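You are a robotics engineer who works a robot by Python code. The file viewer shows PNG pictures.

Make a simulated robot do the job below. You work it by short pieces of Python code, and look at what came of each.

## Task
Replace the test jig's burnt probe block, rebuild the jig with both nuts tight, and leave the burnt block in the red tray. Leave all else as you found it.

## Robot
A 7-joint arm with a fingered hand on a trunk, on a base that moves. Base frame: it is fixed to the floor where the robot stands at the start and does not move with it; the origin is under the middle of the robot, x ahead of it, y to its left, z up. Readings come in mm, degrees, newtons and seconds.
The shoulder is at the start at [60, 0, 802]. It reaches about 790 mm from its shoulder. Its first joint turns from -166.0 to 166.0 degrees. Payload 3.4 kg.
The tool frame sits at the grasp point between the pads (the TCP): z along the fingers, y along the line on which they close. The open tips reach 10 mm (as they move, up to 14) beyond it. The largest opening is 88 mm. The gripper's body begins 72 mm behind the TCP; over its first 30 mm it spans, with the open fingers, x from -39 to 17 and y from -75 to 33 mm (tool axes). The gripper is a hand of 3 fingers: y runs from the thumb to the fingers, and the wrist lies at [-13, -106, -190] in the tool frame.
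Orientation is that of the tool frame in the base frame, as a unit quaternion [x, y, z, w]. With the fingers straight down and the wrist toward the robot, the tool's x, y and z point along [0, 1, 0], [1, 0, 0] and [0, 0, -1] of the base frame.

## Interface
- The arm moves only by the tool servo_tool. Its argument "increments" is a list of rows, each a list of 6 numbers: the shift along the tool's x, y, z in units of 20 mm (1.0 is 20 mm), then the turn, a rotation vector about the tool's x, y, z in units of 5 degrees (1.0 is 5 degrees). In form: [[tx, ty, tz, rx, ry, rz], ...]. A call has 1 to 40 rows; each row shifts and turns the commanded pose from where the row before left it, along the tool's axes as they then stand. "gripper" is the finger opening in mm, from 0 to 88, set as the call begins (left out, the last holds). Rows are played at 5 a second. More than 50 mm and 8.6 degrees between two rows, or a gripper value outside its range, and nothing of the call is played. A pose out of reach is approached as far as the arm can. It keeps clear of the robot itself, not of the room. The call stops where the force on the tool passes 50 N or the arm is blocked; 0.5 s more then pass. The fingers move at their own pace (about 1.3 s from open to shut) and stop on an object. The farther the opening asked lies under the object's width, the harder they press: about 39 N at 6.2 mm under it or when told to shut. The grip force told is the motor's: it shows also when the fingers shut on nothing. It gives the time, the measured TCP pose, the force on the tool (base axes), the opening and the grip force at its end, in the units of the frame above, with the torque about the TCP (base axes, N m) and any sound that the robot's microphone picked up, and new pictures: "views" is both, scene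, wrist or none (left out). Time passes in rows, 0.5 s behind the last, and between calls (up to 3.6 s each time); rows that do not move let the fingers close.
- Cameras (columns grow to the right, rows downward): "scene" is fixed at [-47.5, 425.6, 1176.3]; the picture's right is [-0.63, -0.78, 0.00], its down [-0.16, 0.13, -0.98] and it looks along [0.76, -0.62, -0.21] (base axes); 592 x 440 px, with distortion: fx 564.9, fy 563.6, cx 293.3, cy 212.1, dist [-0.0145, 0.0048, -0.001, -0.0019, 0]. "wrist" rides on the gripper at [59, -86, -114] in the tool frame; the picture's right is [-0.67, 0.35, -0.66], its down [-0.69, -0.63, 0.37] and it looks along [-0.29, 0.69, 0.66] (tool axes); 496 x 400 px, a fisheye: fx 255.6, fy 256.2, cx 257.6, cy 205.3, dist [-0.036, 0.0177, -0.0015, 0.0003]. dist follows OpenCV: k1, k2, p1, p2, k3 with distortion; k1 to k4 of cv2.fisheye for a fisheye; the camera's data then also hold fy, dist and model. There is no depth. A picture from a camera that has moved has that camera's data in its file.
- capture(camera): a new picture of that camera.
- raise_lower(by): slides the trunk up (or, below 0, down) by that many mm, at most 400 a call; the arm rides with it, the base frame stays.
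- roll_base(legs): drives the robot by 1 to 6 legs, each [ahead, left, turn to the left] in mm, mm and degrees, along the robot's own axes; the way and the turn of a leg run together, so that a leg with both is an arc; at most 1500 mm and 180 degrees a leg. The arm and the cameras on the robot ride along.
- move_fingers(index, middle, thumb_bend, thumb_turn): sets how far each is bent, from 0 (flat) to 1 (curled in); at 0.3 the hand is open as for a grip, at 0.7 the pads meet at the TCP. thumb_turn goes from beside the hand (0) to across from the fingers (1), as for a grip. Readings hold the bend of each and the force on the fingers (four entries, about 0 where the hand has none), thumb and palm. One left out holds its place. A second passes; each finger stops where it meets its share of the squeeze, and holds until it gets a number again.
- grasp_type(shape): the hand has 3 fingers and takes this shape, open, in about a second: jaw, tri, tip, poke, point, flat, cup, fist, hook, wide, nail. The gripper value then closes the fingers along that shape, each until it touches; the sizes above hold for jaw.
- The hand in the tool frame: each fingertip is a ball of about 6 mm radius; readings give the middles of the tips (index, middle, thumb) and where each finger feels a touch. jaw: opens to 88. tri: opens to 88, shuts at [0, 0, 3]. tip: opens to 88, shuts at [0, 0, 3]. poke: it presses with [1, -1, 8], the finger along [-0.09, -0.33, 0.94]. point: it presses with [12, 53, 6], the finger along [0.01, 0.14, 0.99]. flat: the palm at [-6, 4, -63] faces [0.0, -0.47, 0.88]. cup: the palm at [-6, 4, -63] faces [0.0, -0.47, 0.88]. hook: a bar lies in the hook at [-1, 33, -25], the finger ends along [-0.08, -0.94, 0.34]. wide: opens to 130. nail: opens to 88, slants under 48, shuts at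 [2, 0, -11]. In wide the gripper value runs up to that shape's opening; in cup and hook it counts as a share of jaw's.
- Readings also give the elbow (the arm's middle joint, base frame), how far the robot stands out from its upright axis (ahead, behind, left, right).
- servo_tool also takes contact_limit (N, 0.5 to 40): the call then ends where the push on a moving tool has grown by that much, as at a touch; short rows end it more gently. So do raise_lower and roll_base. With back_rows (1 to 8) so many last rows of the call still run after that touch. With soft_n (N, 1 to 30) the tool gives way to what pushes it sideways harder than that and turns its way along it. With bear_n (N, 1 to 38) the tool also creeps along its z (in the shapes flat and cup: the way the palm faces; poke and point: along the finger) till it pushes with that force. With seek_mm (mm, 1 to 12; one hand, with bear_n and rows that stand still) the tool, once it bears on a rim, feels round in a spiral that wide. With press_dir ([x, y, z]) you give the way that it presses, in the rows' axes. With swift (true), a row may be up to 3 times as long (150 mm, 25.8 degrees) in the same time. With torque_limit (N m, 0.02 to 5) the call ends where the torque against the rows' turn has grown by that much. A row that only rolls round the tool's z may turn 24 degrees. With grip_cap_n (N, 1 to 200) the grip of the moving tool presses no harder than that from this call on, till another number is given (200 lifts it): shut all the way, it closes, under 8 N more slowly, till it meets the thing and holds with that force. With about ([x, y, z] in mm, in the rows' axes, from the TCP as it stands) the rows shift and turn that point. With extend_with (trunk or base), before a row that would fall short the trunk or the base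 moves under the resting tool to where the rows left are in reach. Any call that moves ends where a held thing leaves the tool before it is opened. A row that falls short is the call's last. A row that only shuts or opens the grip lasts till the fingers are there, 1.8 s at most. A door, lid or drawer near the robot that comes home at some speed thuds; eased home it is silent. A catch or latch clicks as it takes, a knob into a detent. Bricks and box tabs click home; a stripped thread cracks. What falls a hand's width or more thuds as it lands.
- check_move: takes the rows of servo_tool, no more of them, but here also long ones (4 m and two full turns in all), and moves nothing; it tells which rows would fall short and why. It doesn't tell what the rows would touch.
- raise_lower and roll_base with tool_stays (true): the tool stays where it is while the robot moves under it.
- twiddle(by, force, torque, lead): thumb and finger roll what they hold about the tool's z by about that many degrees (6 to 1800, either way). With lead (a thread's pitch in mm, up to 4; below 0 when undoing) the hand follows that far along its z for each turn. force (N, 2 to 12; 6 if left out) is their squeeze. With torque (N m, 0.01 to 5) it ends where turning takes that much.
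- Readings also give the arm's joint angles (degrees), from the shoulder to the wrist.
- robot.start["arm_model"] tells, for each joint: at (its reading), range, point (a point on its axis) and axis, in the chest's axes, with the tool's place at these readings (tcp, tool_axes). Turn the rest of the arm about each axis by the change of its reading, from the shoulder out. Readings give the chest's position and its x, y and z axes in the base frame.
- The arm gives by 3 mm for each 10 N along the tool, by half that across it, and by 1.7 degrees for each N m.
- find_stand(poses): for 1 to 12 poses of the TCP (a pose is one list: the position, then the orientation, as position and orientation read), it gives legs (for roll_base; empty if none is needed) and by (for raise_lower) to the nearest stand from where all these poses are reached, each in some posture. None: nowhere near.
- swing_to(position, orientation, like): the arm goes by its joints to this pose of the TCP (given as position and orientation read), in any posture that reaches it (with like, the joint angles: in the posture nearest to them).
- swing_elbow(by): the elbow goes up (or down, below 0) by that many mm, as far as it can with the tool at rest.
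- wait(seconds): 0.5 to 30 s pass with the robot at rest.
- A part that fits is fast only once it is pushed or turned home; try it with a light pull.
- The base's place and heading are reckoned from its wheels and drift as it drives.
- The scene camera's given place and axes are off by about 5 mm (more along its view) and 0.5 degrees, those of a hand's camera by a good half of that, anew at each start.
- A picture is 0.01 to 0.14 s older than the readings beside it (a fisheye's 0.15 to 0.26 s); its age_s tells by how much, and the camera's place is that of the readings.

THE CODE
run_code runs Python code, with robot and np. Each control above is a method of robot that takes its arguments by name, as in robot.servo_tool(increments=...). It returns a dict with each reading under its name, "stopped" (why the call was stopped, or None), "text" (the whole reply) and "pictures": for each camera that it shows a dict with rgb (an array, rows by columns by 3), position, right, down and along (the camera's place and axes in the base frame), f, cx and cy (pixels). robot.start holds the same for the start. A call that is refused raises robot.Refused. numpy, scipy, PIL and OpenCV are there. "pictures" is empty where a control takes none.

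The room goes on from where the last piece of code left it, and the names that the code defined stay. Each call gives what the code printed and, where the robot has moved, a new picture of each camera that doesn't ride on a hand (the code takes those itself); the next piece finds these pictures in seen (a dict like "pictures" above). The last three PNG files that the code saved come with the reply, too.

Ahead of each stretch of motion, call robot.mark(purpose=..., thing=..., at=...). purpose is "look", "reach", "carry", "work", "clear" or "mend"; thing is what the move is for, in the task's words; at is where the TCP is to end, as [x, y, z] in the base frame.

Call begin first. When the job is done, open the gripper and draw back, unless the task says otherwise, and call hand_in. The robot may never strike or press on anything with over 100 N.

Request:
begin()

```text
The code runs in /workdir/runs/start0.
t: 0.0
position: [327.1, -267.8, 1080.3]
orientation: [0.707, 0.707, 0.0, 0.0]
wrist_force: [-0.1, -1.1, 0.2]
wrist_torque: [-0.01, 0.0, -0.02]
grip_width: 87.5
grasp_force: 0.1
shape: jaw
bend: [0.3, 0.3, 0.3, 0.97]
finger forces: [0.0, 0.1, 0.0, 0.1, 0.1, 0.1]
fingertips: [[4.2, 48.4, 2.1], [-8.2, 50.4, 3.1], [0.1, -50.3, 1.3]]
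joint angles: [51.1, 19.5, -19.0, 28.6, 43.3, 110.0, -44.4]
elbow: [123.7, -97.5, 1037.9]
trunk travel left (down, up): [-275.0, 315.0]
robot x, y, heading: [-0.8, 0.1, 0.1]
stands out: [391.0, 245.0, 241.0, 330.0]
chest position: [-0.4, -0.7, 801.1]
chest axes: [[1.0, 0.0, 0.0006], [0.0, 1.0, 0.0], [-0.0006, 0.0, 1.0]]
at 0 s; pictures: scene
```

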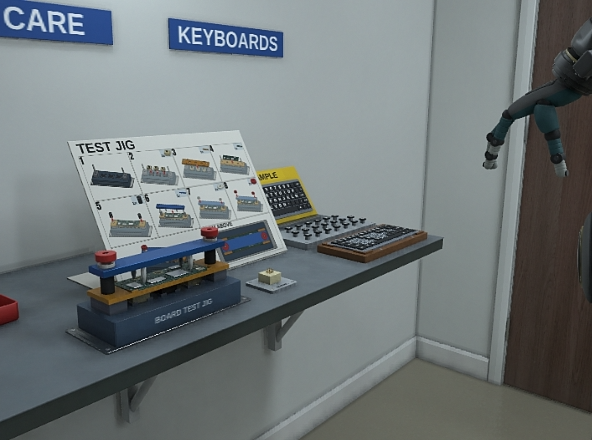

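```python
import numpy as np, cv2
from PIL import Image
print(robot.start.keys())
print(robot.start['arm_model'])
s=robot.capture(camera='scene'); w=robot.capture(camera='wrist')
print(s.keys()); print(s['text'])
S=s['pictures']['scene']; W=w['pictures']['wrist']
print({k:v for k,v in S.items() if k!='rgb'}); print({k:v for k,v in W.items() if k!='rgb'})
def save(img,name,crop=None,scale=1):
    im=Image.fromarray(img)
    if crop: im=im.crop(crop)
    im=im.resize((int(im.width*scale),int(im.height*scale)),Image.LANCZOS); im.save(name)
save(S['rgb'],'a.png',(50,120,330,370),4)
save(W['rgb'],'b.png',None,2)
```

```text
dict_keys(['stopped', 'text', 't', 'position', 'orientation', 'wrist_force', 'wrist_torque', 'grip_width', 'grasp_force', 'shape', 'bend', 'finger forces', 'fingertips', 'joint angles', 'elbow', 'trunk travel left (down, up)', 'robot x, y, heading', 'stands out', 'chest position', 'chest axes', 'pictures', 'arm_model'])
{'at': [51.09, 19.51, -18.99, 28.6, 43.35, 109.96, -44.44], 'range': [[-164.0, 164.0], [-84.0, 118.0], [-147.0, 147.0], [2.0, 147.0], [-164.0, 164.0], [-115.0, 115.0], [-172.0, 172.0]], 'point': [[60.4, 0.0, -153.2], [60.5, 0.0, 0.3], [76.9, -20.3, 73.9], [125.7, -98.5, 234.9], [152.9, -141.1, 327.1], [222.9, -280.1, 469.9], [264.9, -280.1, 413.9]], 'axis': [[-0.0006, 0.0, -1.0], [0.7781, 0.6281, -0.0004], [0.2103, -0.2599, 0.9425], [0.9284, 0.3552, -0.1092], [0.3313, -0.658, 0.6762], [0.5595, 0.7141, 0.4207], [0.601, 0.0, -0.7993]], 'slides': [False, False, False, False, False, False, False], 'tcp': [328.6, -267.4, 280.0], 'tool_axes': [[-0.0001, 1.0, 0.0], [1.0, 0.0001, -0.001], [-0.001, 0.0, -1.0]]}
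dict_keys(['stopped', 'text', 'taken', 'pictures'])
taken
{'position': array([ -47.5,  425.6, 1176.3]), 'right': array([-0.6305, -0.7762,  0.    ]), 'down': array([-0.1636,  0.1329, -0.9775]), 'along': array([ 0.7588, -0.6163, -0.2108]), 'f': 564.9, 'cx': 293.3, 'cy': 212.1, 'fy': 563.6, 'dist': array([-0.0145,  0.0048, -0.001 , -0.0019,  0.    ]), 'model': 'radial', 'age_s': 0.117}
{'position': array([ 241. , -209.7, 1195.6]), 'right': array([ 0.347 , -0.6696,  0.6567]), 'down': array([-0.6302, -0.6851, -0.3655]), 'along': array([ 0.6946, -0.287 , -0.6597]), 'f': 255.6, 'cx': 257.6, 'cy': 205.3, 'fy': 256.2, 'dist': array([-0.036 ,  0.0177, -0.0015,  0.0003]), 'model': 'fisheye', 'age_s': 0.235}
at 0 s; pictures: a.png, b.png
```

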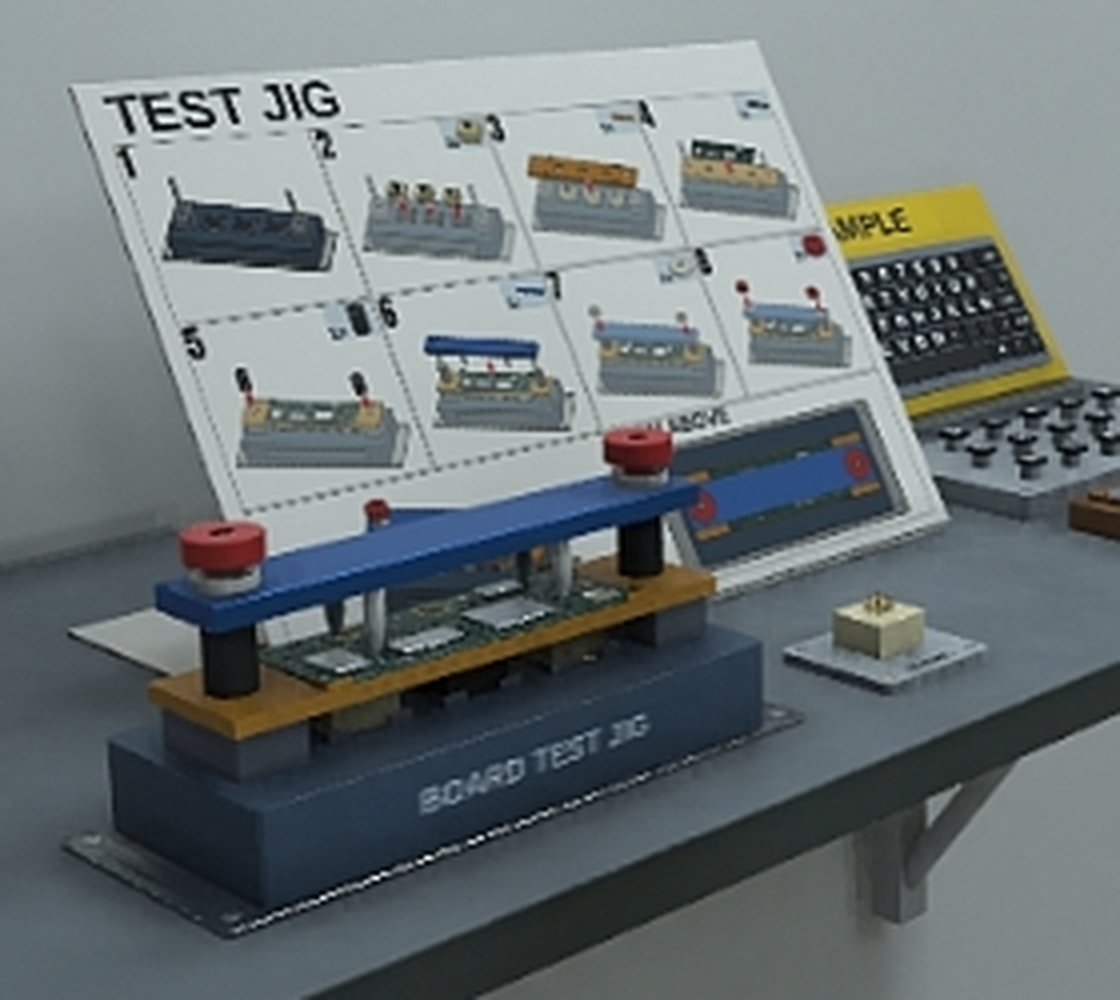

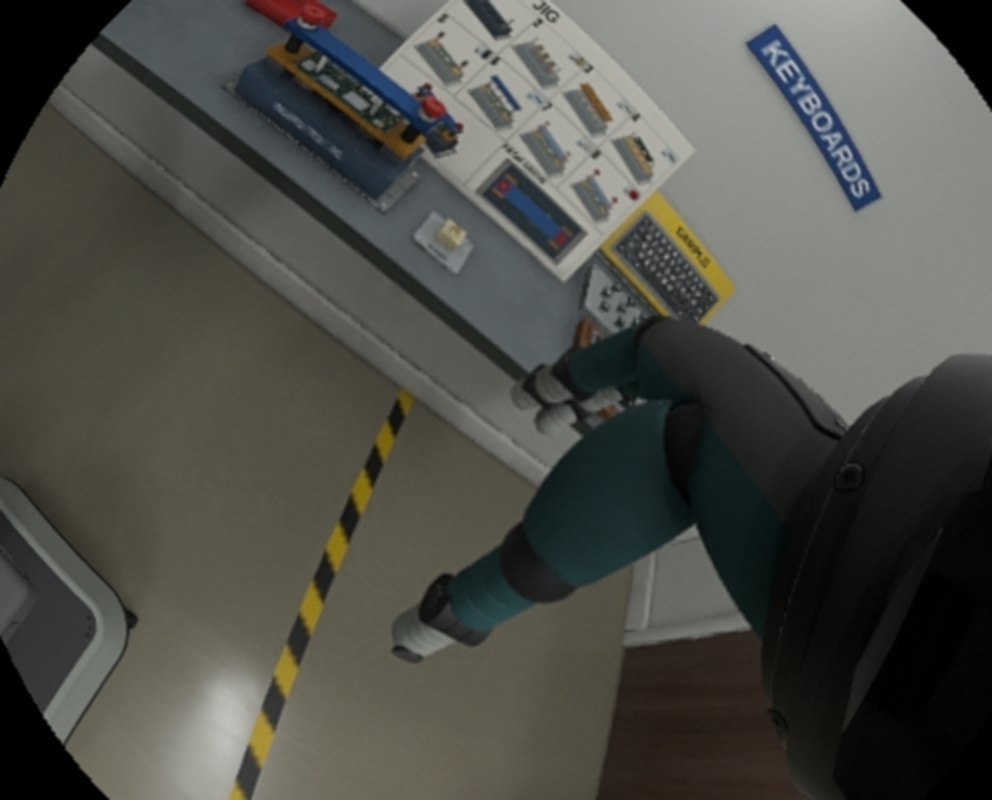

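```python
from scipy.spatial.transform import Rotation as Rot
def Kof(c): return np.array([[c['f'],0,c['cx']],[0,c['fy'],c['cy']],[0,0,1.]])
def Rof(c):
    R=np.array([c['right'],c['down'],c['along']]).T
    u,_,vt=np.linalg.svd(R); return u@vt
def ray(c,uv):
    p=np.array(uv,float).reshape(1,1,2)
    if c['model']=='fisheye': n=cv2.fisheye.undistortPoints(p,Kof(c),np.array(c['dist'],float).reshape(4,1))
    else: n=cv2.undistortPoints(p,Kof(c),np.array(c['dist'],float))
    d=Rof(c)@np.array([n[0,0,0],n[0,0,1],1]); return np.array(c['position'],float),d/np.linalg.norm(d)
def proj(c,P):
    P=np.atleast_2d(np.array(P,float)); q=(P-c['position'])@Rof(c)
    if c['model']=='fisheye':
        r=np.hypot(q[:,0],q[:,1]); th=np.arctan2(r,q[:,2]); k=c['dist']
        td=th*(1+k[0]*th**2+k[1]*th**4+k[2]*th**6+k[3]*th**8)
        o=np.c_[c['f']*td*q[:,0]/r+c['cx'],c['fy']*td*q[:,1]/r+c['cy']]
    else:
        o=cv2.projectPoints(q,np.zeros(3),np.zeros(3),Kof(c),np.array(c['dist'],float))[0][:,0]
    return o if len(o)>1 else o[0]
def tri(*obs):
    A=np.zeros((3,3));b=np.zeros(3);rs=[]
    for c,uv in obs:
        o,d=ray(c,uv);M=np.eye(3)-np.outer(d,d);A+=M;b+=M@o;rs.append((o,M))
    P=np.linalg.solve(A,b); return P.round(1),[round(np.linalg.norm(M@(P-o)),1) for o,M in rs]
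def onz(c,uv,z):
    o,d=ray(c,uv); return (o+d*(z-o[2])/d[2]).round(1)
def avg(cam,n=8):
    ps=[robot.capture(camera=cam)['pictures'][cam] for i in range(n)]
    c=dict(ps[-1]); c['rgb']=np.mean([p['rgb'].astype(float) for p in ps],0).round().astype(np.uint8)
    return c
from PIL import ImageDraw
def zoom(c,name,crop,scale,gamma=1.0,pts=None,step=10):
    img=(255*(c['rgb']/255.)**gamma).astype(np.uint8)
    im=Image.fromarray(img).crop(crop); im=im.resize((int(im.width*scale),int(im.height*scale)),Image.BICUBIC)
    d=ImageDraw.Draw(im)
    for x in range((crop[0]//step+1)*step,crop[2],step):
        X=(x-crop[0]+.5)*scale; d.line([X,0,X,6],fill='yellow'); d.text((X-8,7),str(x),fill='yellow')
    for y in range((crop[1]//step+1)*step,crop[3],step):
        Y=(y-crop[1]+.5)*scale; d.line([0,Y,6,Y],fill='yellow'); d.text((8,Y-5),str(y),fill='yellow')
    if pts is not None:
        for u,v in np.atleast_2d(pts):
            X=(u-crop[0]+.5)*scale;Y=(v-crop[1]+.5)*scale; d.ellipse([X-2,Y-2,X+2,Y+2],fill='lime')
    im.save(name)
S0=avg('scene');W0=avg('wrist')
print(np.abs(S0['rgb'].astype(int)-S['rgb']).mean())
zoom(S0,'a.png',(55,215,310,365),5,0.7)
zoom(W0,'b.png',(105,0,255,150),7,0.7)
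zoom(S0,'c.png',(65,125,290,275),6,1)
```

```text
0.6075476044226045
at 0 s; pictures: a.png, b.png, c.png
```

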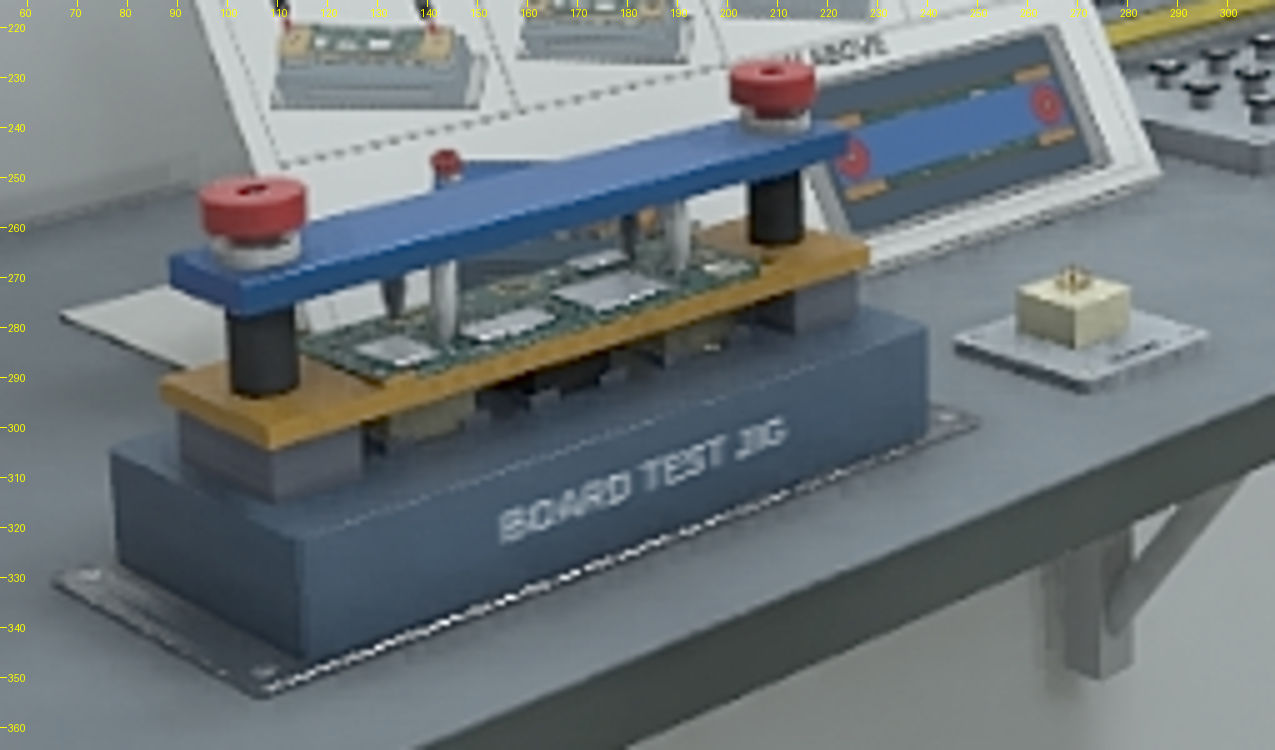

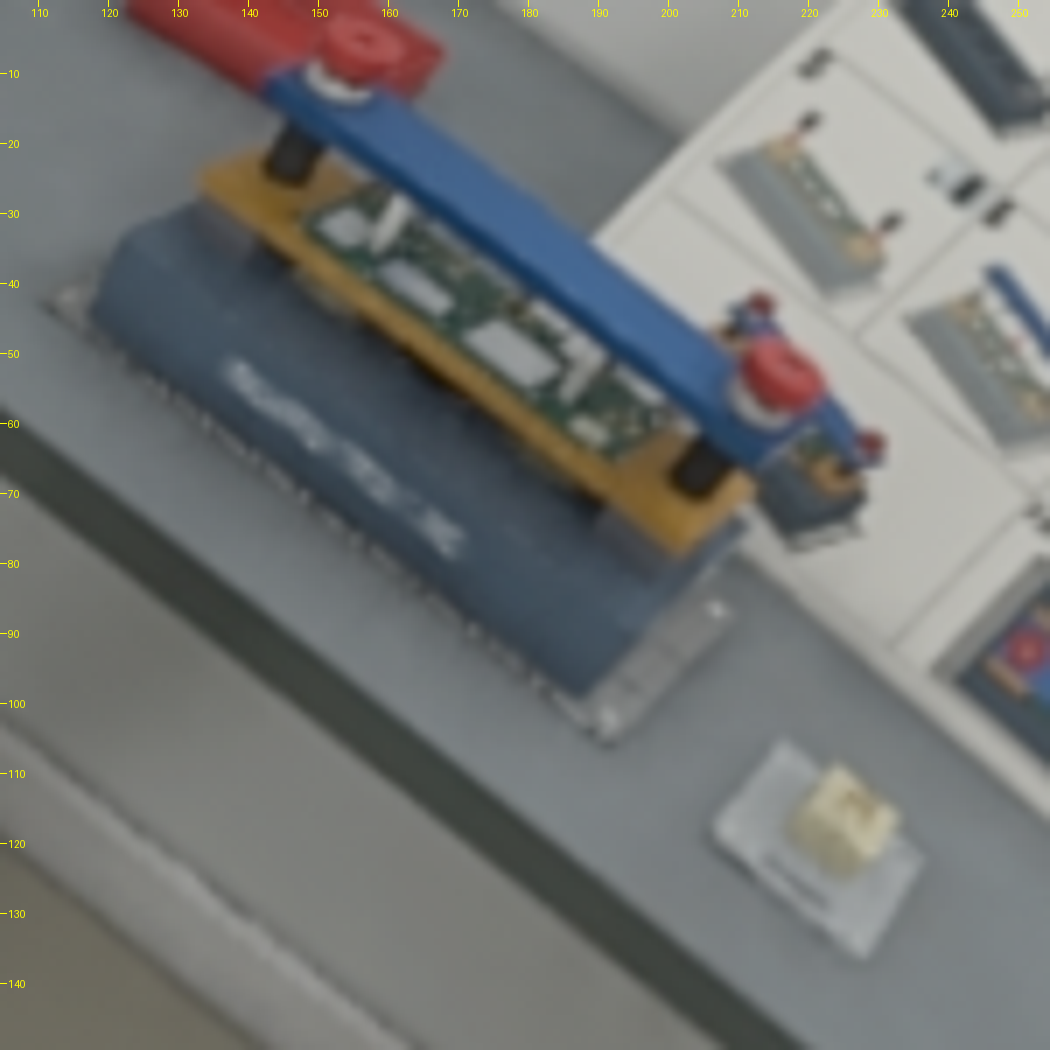

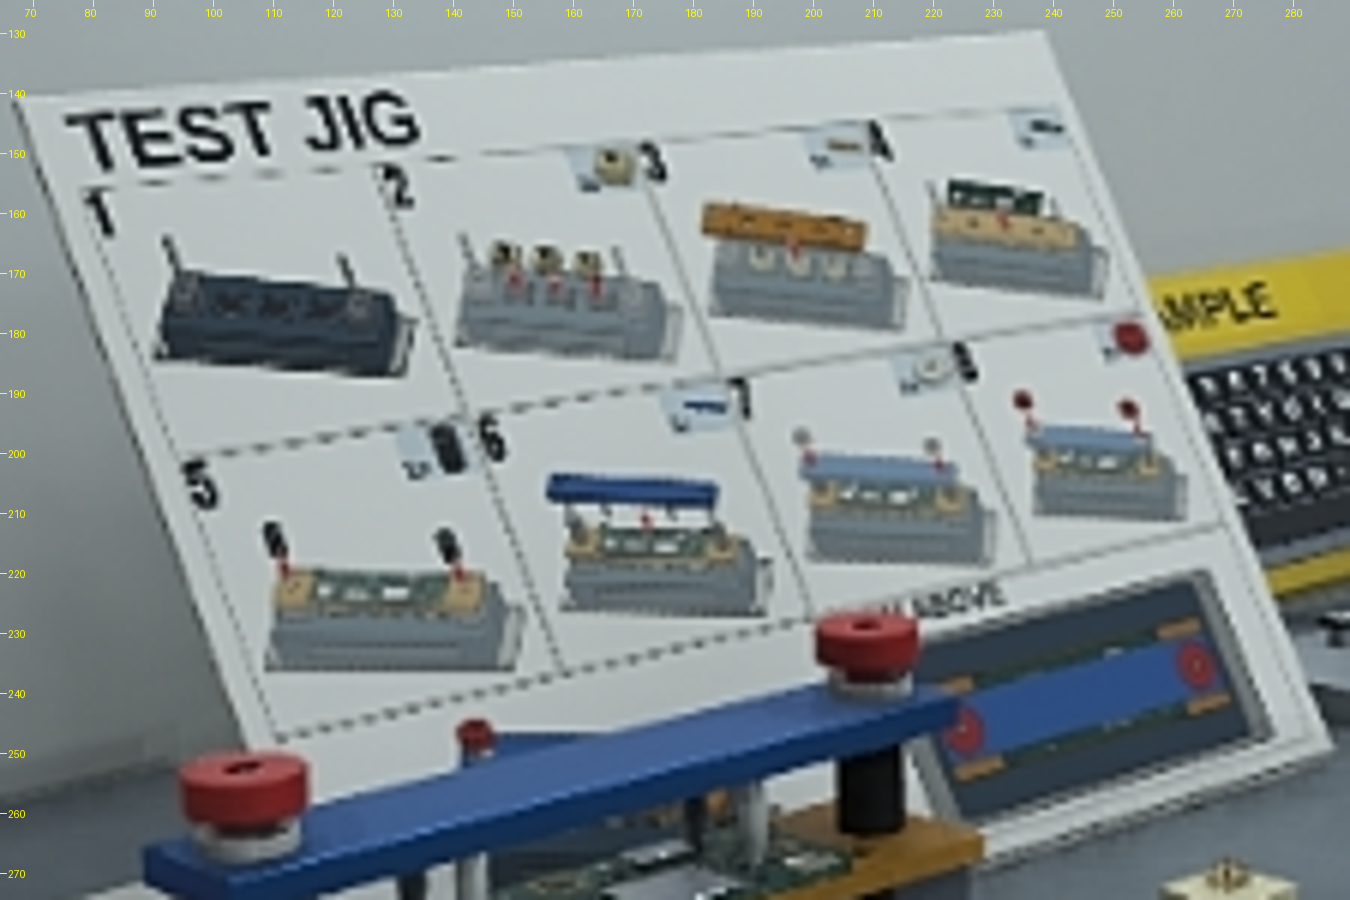

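```python
pairs={'nutL':((105,252.3),(156.5,5.5)),'nutR':((208.8,228),(216.5,52.5)),
'flangeFL':((107,354),(110,42.7)),'flangeFR':((250.5,298.5),(191.5,106)),
'amberFL_top':((108,300.5),(132.8,24.8)),'amberFR_top':((228,263.5),(202,77)),
'spare':((269,270),(227,114.5)),'padFL':((271.5,291.5),(206,117.5)),'padFR':((296,281),(227.5,136)),'padBL':((245.5,282.7),(216,105)),
'baseFLbot':((115,346),(117.5,45)),'baseFRbot':((240.3,301),(187.5,99)),
'cardTR':((238.5,129.5),(347,75)),'cardBR':((286.5,249),(281,140))}
for k,(a,b) in pairs.items(): print(k,tri((S0,a),(W0,b)))
zoom(W0,'b.png',(0,0,496,400),2.5,0.7,step=20)
zoom(S0,'a.png',(0,0,592,440),2,0.7,step=20)
```

```text
nutL (array([736.2, 139.1, 942. ]), [np.float64(4.5), np.float64(4.5)])
nutR (array([767. , -53.6, 941.7]), [np.float64(5.8), np.float64(5.8)])
flangeFL (array([672.8, 169.8, 816.3]), [np.float64(3.7), np.float64(3.7)])
flangeFR (array([ 718.5, -103.7,  818.5]), [np.float64(4.1), np.float64(4.1)])
amberFL_top (array([704.6, 151. , 879.5]), [np.float64(5.0), np.float64(5.0)])
amberFR_top (array([740.2, -73. , 882.6]), [np.float64(4.3), np.float64(4.3)])
spare (array([ 762.7, -177. ,  844. ]), [np.float64(4.3), np.float64(4.3)])
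padFL (array([ 720.2, -149.4,  821.9]), [np.float64(2.2), np.float64(2.2)])
padFR (array([ 731.8, -216.8,  822.6]), [np.float64(3.8), np.float64(3.8)])
padBL (array([ 785.5, -138.1,  822.7]), [np.float64(2.8), np.float64(2.8)])
baseFLbot (array([685.5, 152.8, 817.8]), [np.float64(4.4), np.float64(4.4)])
baseFRbot (array([722.8, -84. , 819. ]), [np.float64(2.2), np.float64(2.2)])
cardTR (array([1063.3, -313.4, 1082.2]), [np.float64(5.2), np.float64(5.2)])
cardBR (array([ 910.9, -336.1,  823.4]), [np.float64(4.3), np.float64(4.3)])
at 0 s; pictures: b.png, a.png
```

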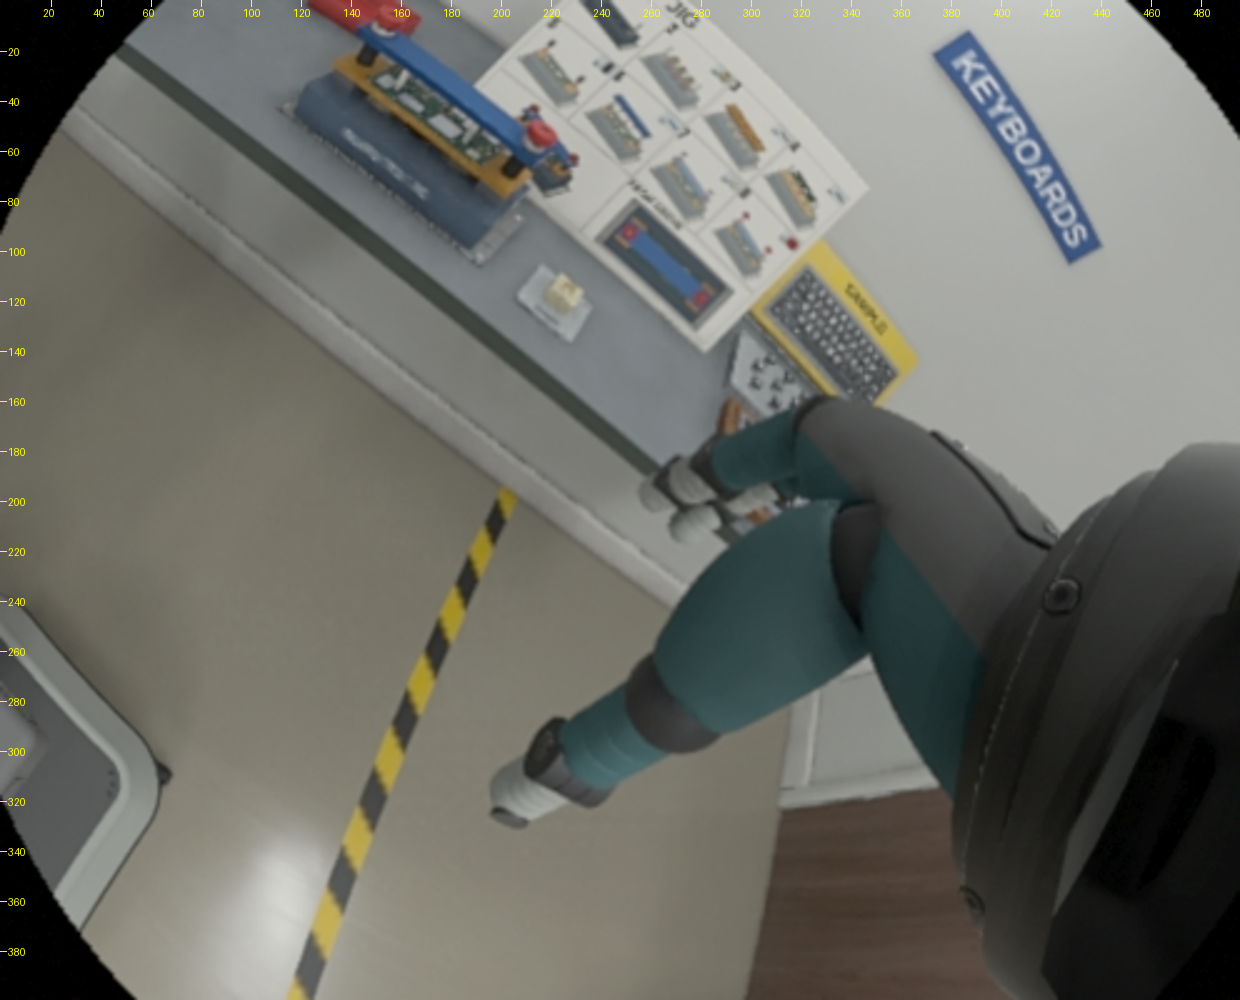

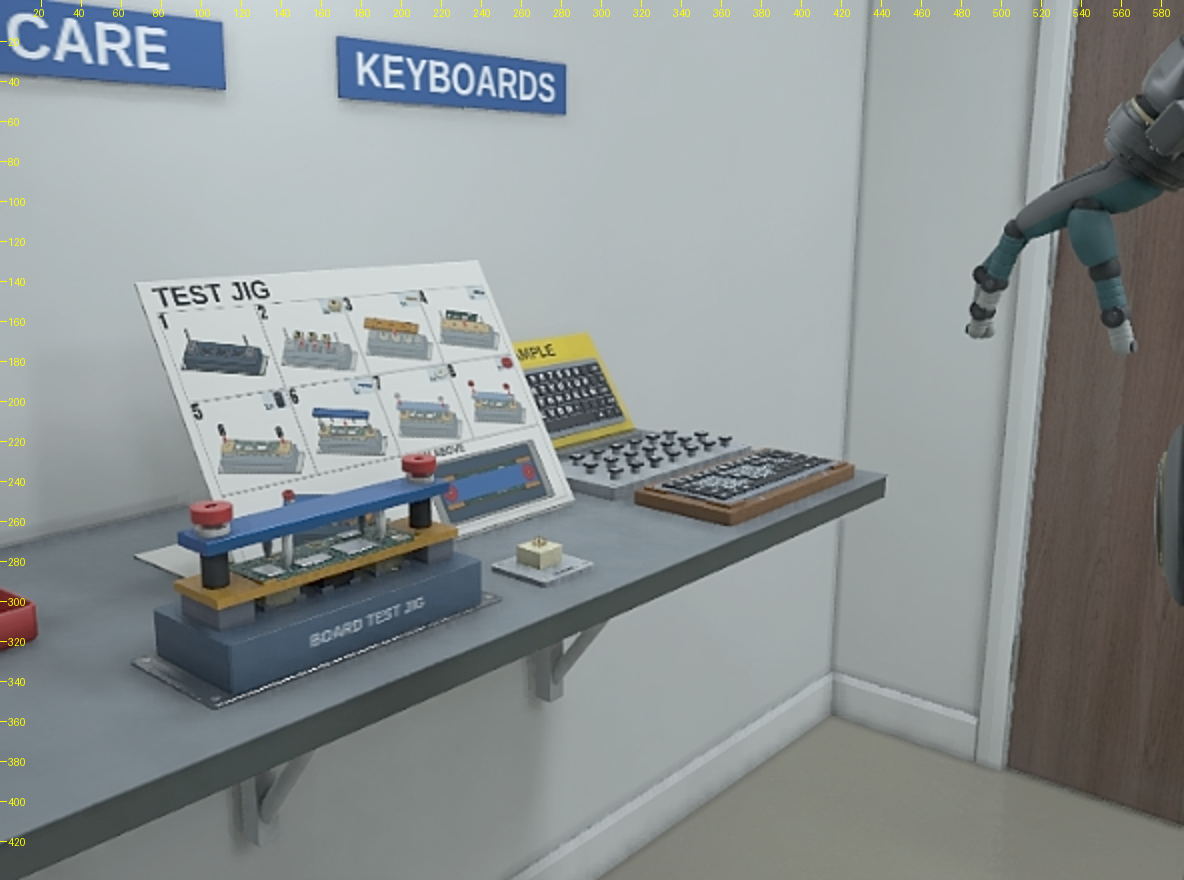

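```python
Z=818
for n,uv in {'edge1':(0,408),'edge2':(200,322),'edge3':(443,237),'back1':(0,273),'back2':(90,253),'tray':(18,319),'tray2':(0,324),'cardfoot':(67,278),'cardBL':(120,291),'cardBR':(286.5,249),'kbFL':(366,262),'kbBL':(318,252),'grey':(306,250)}.items(): print(n,onz(S0,uv,Z))
for n,uv in {'edge1':(48,16),'edge2':(150,100),'edge3':(260,186),'trayA':(123,1),'trayB':(142,13),'trayC':(164,14)}.items(): print(n,onz(W0,uv,Z))
# top-down views
def topdown(c,z,xr,yr,res=1.0):
    xs=np.arange(xr[1],xr[0],-res); ys=np.arange(yr[1],yr[0],-res)
    X,Y=np.meshgrid(xs,ys,indexing='ij'); P=np.c_[X.ravel(),Y.ravel(),np.full(X.size,z)]
    uv=proj(c,P).reshape(X.shape+(2,)).astype(np.float32)
    return cv2.remap(c['rgb'],uv[...,0],uv[...,1],cv2.INTER_CUBIC)
def grid(img,xr,yr,res,step):
    im=Image.fromarray(img); d=ImageDraw.Draw(im)
    for x in range(int(np.ceil(xr[0]/step))*step,int(xr[1]),step):
        Y=(xr[1]-x)/res; d.line([0,Y,8,Y],fill='yellow'); d.text((10,Y-5),str(x),fill='yellow')
        for y in range(int(np.ceil(yr[0]/step))*step,int(yr[1]),step):
            X=(yr[1]-y)/res; d.point([X,Y],fill='yellow');d.point([X+1,Y],fill='yellow')
    for y in range(int(np.ceil(yr[0]/step))*step,int(yr[1]),step):
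        X=(yr[1]-y)/res; d.line([X,0,X,8],fill='yellow'); d.text((X-8,10),str(y),fill='yellow')
    return im
xr=(500,1150);yr=(-600,600)
grid(topdown(S0,Z,xr,yr),xr,yr,1,50).save('a.png');grid(topdown(W0,Z,xr,yr),xr,yr,1,50).save('b.png')
```

```text
edge1 [620.6 317.9 818. ]
edge2 [693.9  13.3 818. ]
edge3 [ 775.8 -725.8  818. ]
back1 [1160.8  201.2  818. ]
back2 [1190.1    9.6  818. ]
tray [887.1 233.9 818. ]
tray2 [883.4 261.1 818. ]
cardfoot [1045.1  106.6  818. ]
cardBL [909.7  55.2 818. ]
cardBR [ 937.7 -354.4  818. ]
kbFL [ 751.1 -423.1  818. ]
kbBL [ 873.2 -394.4  818. ]
grey [ 902.9 -383.9  818. ]
edge1 [576.3 344.7 818. ]
edge2 [627.8 -40.5 818. ]
edge3 [ 690.7 -355.4  818. ]
trayA [844.1 348.2 818. ]
trayB [864.4 265.1 818. ]
trayC [953.2 244.7 818. ]
at 0 s; pictures: a.png, b.png
```

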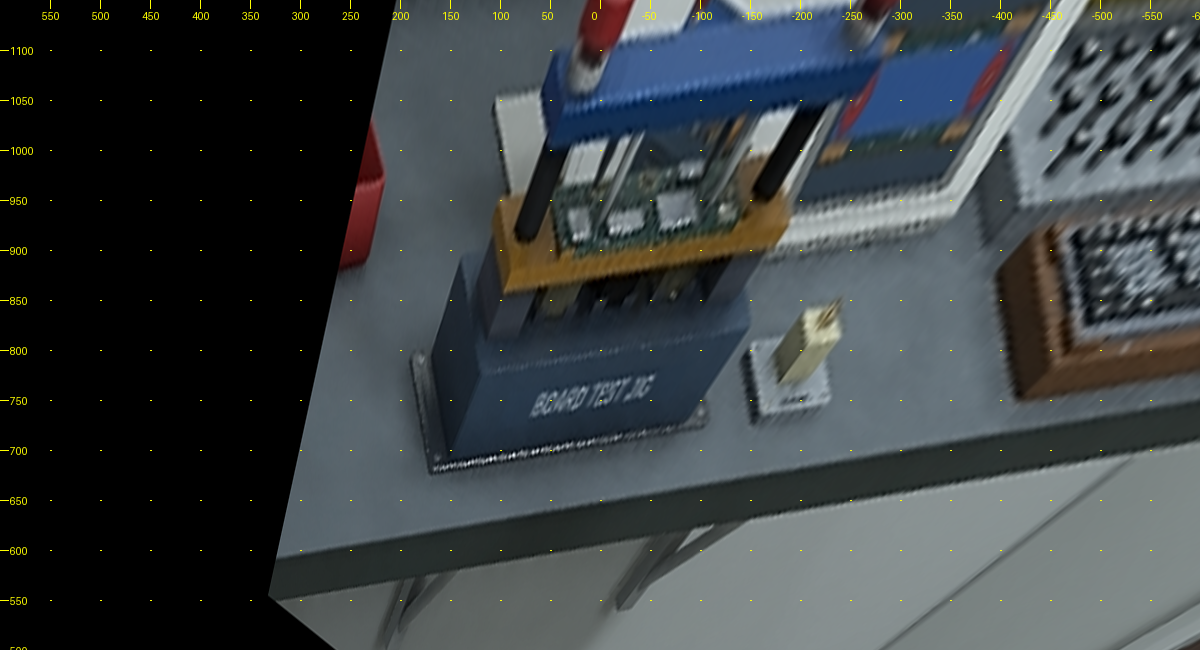

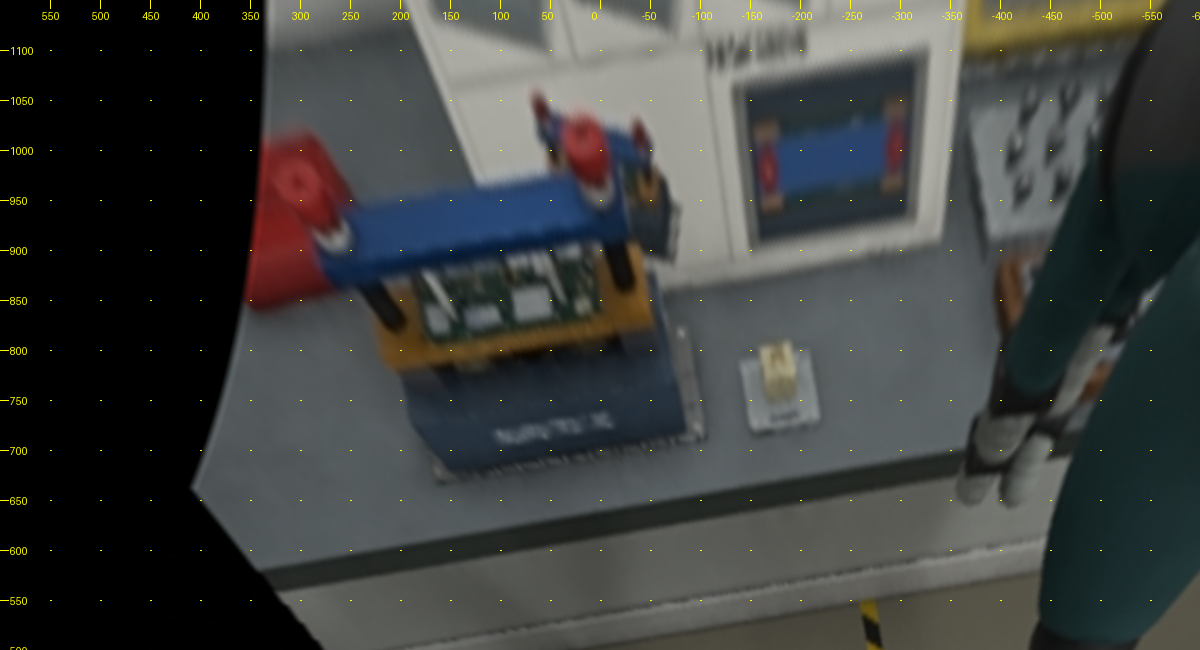

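```python
from scipy.optimize import least_squares
AM=robot.start['arm_model']; q0=np.array(AM['at']); rng=np.array(AM['range'])
def fk(q):
    R=np.eye(3);t=np.zeros(3); el=None
    for i in range(7):
        a=np.array(AM['axis'][i]);p=np.array(AM['point'][i]); Ri=Rot.from_rotvec(a/np.linalg.norm(a)*np.radians(q[i]-q0[i])).as_matrix()
        if i==3: el=R@p+t
        t=R@(p-Ri@p)+t; R=R@Ri
    return R@np.array(AM['tcp'])+t, R@np.array(AM['tool_axes']).T, el
def Rdown(yaw): return Rot.from_euler('z',yaw,degrees=True).as_matrix()@np.array([[0,1,0],[1,0,0],[0,0,-1.]]).T
mid=rng.mean(1);half=(rng[:,1]-rng[:,0])/2
def ik(p,R,qi):
    def f(q):
        P,Rr,_=fk(q); return np.r_[P-p,200*Rot.from_matrix(Rr@R.T).as_rotvec(),1.0*((q-mid)/half)**3]
    r=least_squares(f,np.clip(qi,rng[:,0]+1,rng[:,1]-1),bounds=(rng[:,0],rng[:,1])); return r.x,np.linalg.norm(r.fun[:6])
T={'nutL':(0,98,935),'nutR':(0,-98,935),'up':(0,0,1010),'blk':(0,0,870),'spare':(-25,-220,830),'tray':(170,240,850),'left':(-40,300,825),'right':(0,-350,825)}
for du,dv,h in [(450,0,200),(450,0,280),(500,0,200),(500,0,280),(420,0,280)]:
    print(du,dv,h)
    for k,(u,v,z) in T.items():
        q,e=ik(np.array([u+du,v-dv,z-801-h]),Rdown(0),q0); print('  ',k,q.round(0),round(e,1),fk(q)[2].round(0)+[0,0,801+h])
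```

```text
450 0 200
   nutL [  7.  -4.  23. 127. -21.  23.  34.] 0.0 [  74.   12. 1263.]
   nutR [ -1.  -2. -22. 125.  28.  25. -44.] 0.0 [  81.  -13. 1263.]
   up [  3. -12.   0. 120.   3.  35.  -4.] 0.0 [3.800e+01 1.000e+00 1.263e+03]
   blk [ 10.   2.   7. 134.  11.   7. -13.] 0.0 [ 105.   -3. 1260.]
   spare [ 78.  25.  40. 120.  37.  16. -78.] 0.0 [ 110. -127. 1226.]
   tray [-34.  48. -12.  70. -16.  31.  40.] 0.0 [ 244.  115. 1150.]
   left [-80.  30. -34. 112. -35.  22.  82.] 0.0 [ 107.  148. 1213.]
   right [ 71.  43.  25.  88.  24.  32. -73.] 0.0 [ 141. -184. 1171.]
450 0 280
   nutL [-54.   9. -38. 132. -42.   8.  58.] 0.0 [ 117.   41. 1335.]
   nutR [ 58.  11.  38. 130.  44.  10. -63.] 0.0 [ 118.  -52. 1332.]
   up [ 18.  -6.  15. 130.  10.  20. -11.] 0.0 [  67.    7. 1344.]
   blk [ 22.  18.  20. 135.  18. -10. -24.] 0.0 [ 169.  -31. 1318.]
   spare [ 82.  45.  44. 119.  -5.   2. -49.] 0.0 [ 111. -195. 1249.]
   tray [-34.  57. -11.  70. -22.  23.  48.] 0.0 [ 262.  125. 1194.]
   left [-87.  49. -43. 111.  -7.   9.  68.] 0.0 [  94.  211. 1234.]
   right [ 75.  56.  32.  86.  15.  23. -73.] 0.0 [ 138. -220. 1202.]
500 0 200
   nutL [-23.   6.  -9. 115. -19.  24.  30.] 0.0 [ 119.   19. 1257.]
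   nutR [ 28.   7.  10. 114.  23.  25. -36.] 0.0 [ 123.  -26. 1255.]
   up [  4.  -1.   2. 109.   2.  35.  -4.] 0.0 [ 8.800e+01 -1.000e+00  1.262e+03]
   blk [ -6.  12.  -9. 122.  17.  10. -18.] 0.0 [ 146.    4. 1250.]
   spare [ 66.  30.  33. 110.  26.  16. -63.] 0.0 [ 142. -135. 1211.]
   tray [-26.  61.  -5.  45. -17.  41.  35.] 0.0 [ 282.  106. 1096.]
   left [-70.  35. -31. 103. -26.  22.  70.] 0.0 [ 137.  157. 1197.]
   right [ 62.  49.  22.  76.  20.  34. -65.] 0.0 [ 174. -186. 1148.]
500 0 280
   nutL [-36.  17. -23. 120. -19.   9.  33.] 0.0 [ 154.   50. 1322.]
   nutR [ 41.  18.  25. 118.  23.  11. -41.] 0.0 [ 154.  -63. 1319.]
   up [ 10.   4.   8. 118.   2.  20.  -4.] 0.0 [ 114.   -5. 1338.]
   blk [ 10.  25.   9. 123.  17.  -5. -21.] 0.0 [ 199.  -20. 1304.]
   spare [ 70.  47.  38. 109.   1.   5. -49.] 0.0 [ 153. -187. 1241.]
   tray [-25.  70.  -2.  45. -24.  33.  41.] 0.0 [ 293.  108. 1139.]
   left [-75.  51. -37. 102.  -8.  11.  62.] 0.0 [ 137.  207. 1224.]
   right [ 64.  60.  25.  74.  18.  26. -70.] 0.0 [ 181. -210. 1184.]
420 0 280
   nutL [-47.   2. -29. 138. -67.  11.  82.] 0.0 [  99.   17. 1341.]
   nutR [ 56.   4.  33. 136.  64.  13. -84.] 0.0 [ 102.  -28. 1339.]
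   up [ 14. -13.  10. 136.  12.  20. -13.] 0.0 [  37.   12. 1343.]
   blk [ 27.  14.  25. 142.  13. -12. -19.] 0.0 [ 151.  -31. 1326.]
   spare [   1.   43.  -47.  124.  107.   50. -127.] 0.0 [ 256.  -30. 1255.]
   tray [-41.  53. -19.  80. -16.  18.  47.] 0.0 [ 239.  141. 1213.]
   left [-94.  48. -46. 116.  -7.   9.  72.] 0.0 [  69.  211. 1238.]
   right [ 81.  54.  34.  92.  15.  22. -77.] 0.0 [ 114. -223. 1210.]
at 0 s; pictures: none, as the robot has not moved
```

```python
robot.mark(purpose='reach',thing='test jig',at=[645,-215,1220])
r=robot.roll_base(legs=[[273,-25,9.4]]); print(r['text'])
W1=avg('wrist',4); W1['pose']=(np.array(r['position']),np.array(r['orientation']))
r=robot.raise_lower(by=140); print(r['text'])
W2=avg('wrist',4); W2['pose']=(np.array(r['position']),np.array(r['orientation']))
zoom(W1,'a.png',(0,0,496,400),2.5,0.8,step=20)
zoom(W2,'b.png',(0,0,496,400),2.5,0.8,step=20)
```

```text
t: 2.0
position: [639.2, -216.6, 1080.6]
orientation: [0.65, 0.76, 0.0, 0.0]
wrist_force: [0.4, 0.2, -0.3]
wrist_torque: [-0.01, -0.01, 0.01]
grip_width: 87.6
grasp_force: 0.2
shape: jaw
bend: [0.3, 0.3, 0.3, 0.97]
finger forces: [0.1, 0.1, 0.0, 0.0, 0.1, 0.0]
fingertips: [[4.2, 48.4, 2.1], [-8.2, 50.4, 3.1], [0.1, -50.3, 1.3]]
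joint angles: [51.1, 19.5, -19.0, 28.6, 43.3, 109.9, -44.4]
elbow: [412.5, -80.5, 1038.4]
trunk travel left (down, up): [-275.0, 315.0]
robot x, y, heading: [274.4, -1.7, 9.2]
stands out: [391.0, 271.0, 260.0, 330.0]
chest position: [272.4, -4.2, 802.0]
chest axes: [[0.9877, 0.1562, 0.001], [-0.1562, 0.9877, -0.0001], [-0.001, -0.0001, 1.0]]
t: 4.3
position: [638.5, -216.3, 1222.0]
orientation: [0.65, 0.76, 0.0, 0.0]
wrist_force: [-0.2, 0.6, 0.6]
wrist_torque: [0.02, -0.01, -0.02]
grip_width: 87.6
grasp_force: 0.1
shape: jaw
bend: [0.3, 0.3, 0.3, 0.97]
finger forces: [0.1, 0.0, 0.0, 0.0, 0.0, 0.0]
fingertips: [[4.2, 48.4, 2.1], [-8.2, 50.4, 3.1], [0.1, -50.3, 1.3]]
joint angles: [51.7, 19.6, -17.8, 28.5, 42.8, 109.8, -44.3]
elbow: [411.1, -82.0, 1175.5]
trunk travel left (down, up): [-415.0, 175.0]
robot x, y, heading: [274.2, -1.7, 9.2]
stands out: [391.0, 271.0, 260.0, 331.0]
chest position: [272.3, -2.2, 941.9]
chest axes: [[0.9878, 0.156, 0.0005], [-0.156, 0.9878, 0.0], [-0.0005, -0.0001, 1.0]]
at 4 s; pictures: scene, a.png, b.png
```

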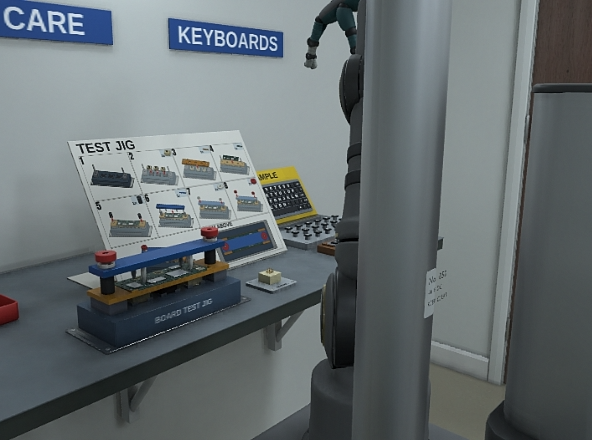

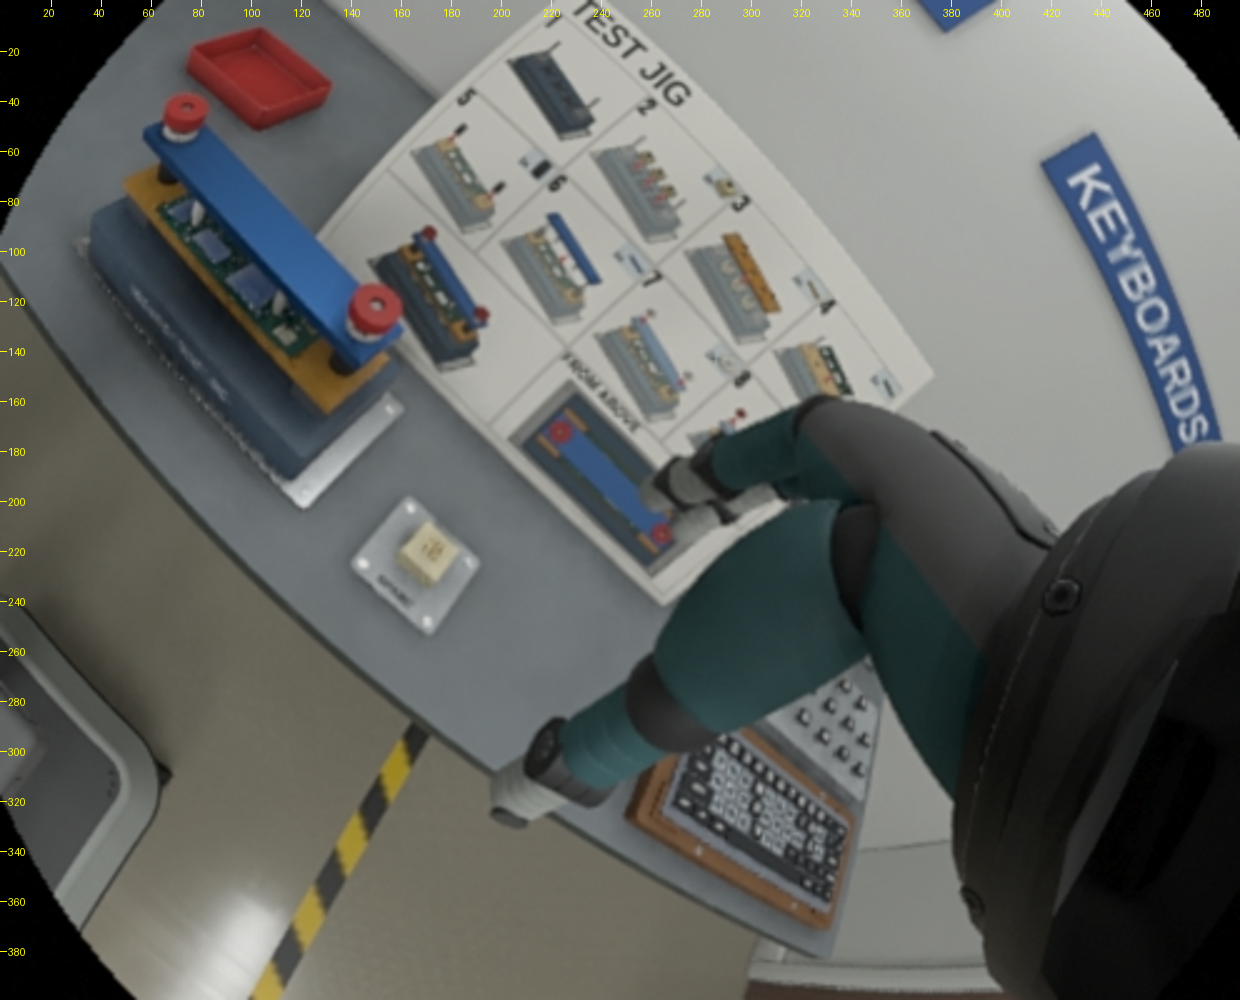

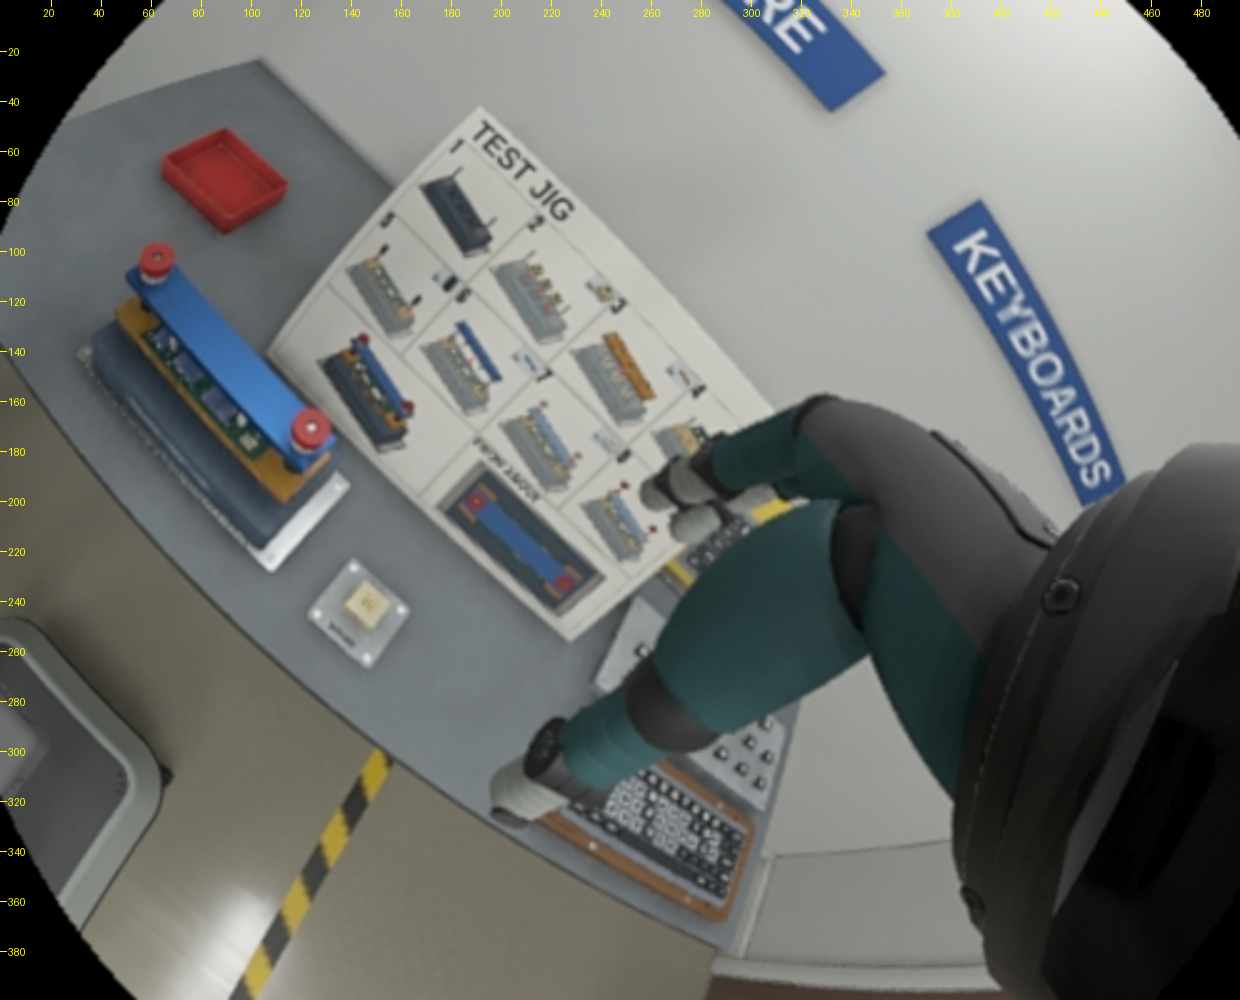

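```python
ST={'r':r}
PICS={'W1':W1,'W2':W2}
def pose(r=None):
    r=r or ST['r']; return np.array(r['position'],float),Rot.from_quat(r['orientation']).as_matrix()
def brief(r):
    keys=['t','position','orientation','wrist_force','wrist_torque','grip_width','grasp_force','finger forces','fingertips','joint angles']
    print('stopped:',r['stopped'],'|',' '.join(f"{k}={np.array(r[k]).tolist()}" for k in keys if k in r))
    known=('t:','position','orientation','wrist_','grip_width','grasp_force','shape','bend','finger forces','fingertips','joint angles','elbow','trunk','robot x','stands','chest')
    for l in r['text'].split('\n'):
        if not l.startswith(known): print('   >>',l)
def rows_to(p0,R0,targets):
    rows=[];p,R=p0,R0
    for pt,Rt in targets:
        rows.append(list(np.r_[R.T@(pt-p)/20,np.degrees(Rot.from_matrix(R.T@Rt).as_rotvec())/5].astype(float))); p,R=pt,Rt
    return rows
def path(p0,R0,wps,R1,step=30,blend=20,ease=True,astep=6):
    P=[p0]+[np.array(w,float) for w in wps]
    pts=[P[0]]
    for i in range(1,len(P)-1):
        a,b,c=P[i-1],P[i],P[i+1]; la,lc=np.linalg.norm(a-b),np.linalg.norm(c-b)
        d=min(blend,la*.5,lc*.5)
        if d<1e-3: pts.append(b); continue
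        A=b+(a-b)/la*d; C=b+(c-b)/lc*d
        for t in np.linspace(0,1,9): pts.append((1-t)**2*A+2*t*(1-t)*b+t*t*C)
    pts.append(P[-1]); pts=np.array(pts)
    s=np.r_[0,np.cumsum(np.linalg.norm(np.diff(pts,axis=0),axis=1)+1e-9)]
    rv=Rot.from_matrix(R0.T@R1).as_rotvec(); ang=np.degrees(np.linalg.norm(rv))
    n=max(1,int(np.ceil(s[-1]/step)),int(np.ceil(ang/astep)))
    if ease and n>=2:
        w=np.r_[.35,.7,np.ones(n-1),.7,.35]; 
    else: w=np.ones(n)
    f=np.cumsum(w)/w.sum()
    return [(np.array([np.interp(x*s[-1],s,pts[:,k]) for k in range(3)]),R0@Rot.from_rotvec(rv*x).as_matrix()) for x in f]
def go(wps,R1=None,step=30,blend=20,ease=True,hold=0,quiet=False,**kw):
    p0,R0=pose()
    if R1 is None: R1=R0
    wps=np.atleast_2d(np.array(wps,float))
    rows=rows_to(p0,R0,path(p0,R0,list(wps),R1,step,blend,ease))+[[0.]*6]*hold
    assert len(rows)<=40,len(rows)
    r=robot.servo_tool(increments=rows,**kw); ST['r']=r
    if not quiet: brief(r)
    print('   err',(np.array(r['position'])-wps[-1]).round(1),'ang',np.degrees(Rot.from_matrix(pose()[1]@R1.T).as_rotvec()).round(2))
    return r
def snap(name,n=4):
    c=avg('wrist',n); c['pose']=(np.array(ST['r']['position']),np.array(ST['r']['orientation'])); c['tips']=np.array(ST['r']['fingertips']); PICS[name]=c; return c
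print('nutR',tri((W1,(150.3,121.7)),(W2,(124,170.5))),'nutL',tri((W1,(74,41.5)),(W2,(62.5,102))))
RD=Rdown(9.4)
robot.mark(purpose='reach',thing='right nut',at=[765,-54,1000])
go([[720,-110,1075]],RD)
W3=snap('W3'); zoom(W3,'a.png',(0,0,496,400),2.5,0.8,step=20)
```

```text
nutR (array([763.6, -50.4, 937.9]), [np.float64(0.2), np.float64(0.2)]) nutL (array([726.1, 136.8, 946.2]), [np.float64(1.2), np.float64(1.2)])
stopped: None | t=7.2 position=[723.3, -107.8, 1074.7] orientation=[0.646, 0.763, 0.0, 0.0] wrist_force=[0.6, 0.4, -0.5] wrist_torque=[-0.02, -0.01, 0.0] grip_width=87.6 grasp_force=0.0 finger forces=[0.0, 0.1, 0.0, 0.0, 0.1, 0.0] fingertips=[[4.2, 48.4, 2.1], [-8.2, 50.4, 3.1], [0.1, -50.3, 1.3]] joint angles=[29.0, -4.3, -6.1, 89.6, 22.3, 65.0, -39.8]
   >> joints allow a turn about the tool's z of: [120.0, -70.0]
   err [ 3.3  2.2 -0.3] ang [0.   0.   0.09]
at 7 s; pictures: scene, a.png
```

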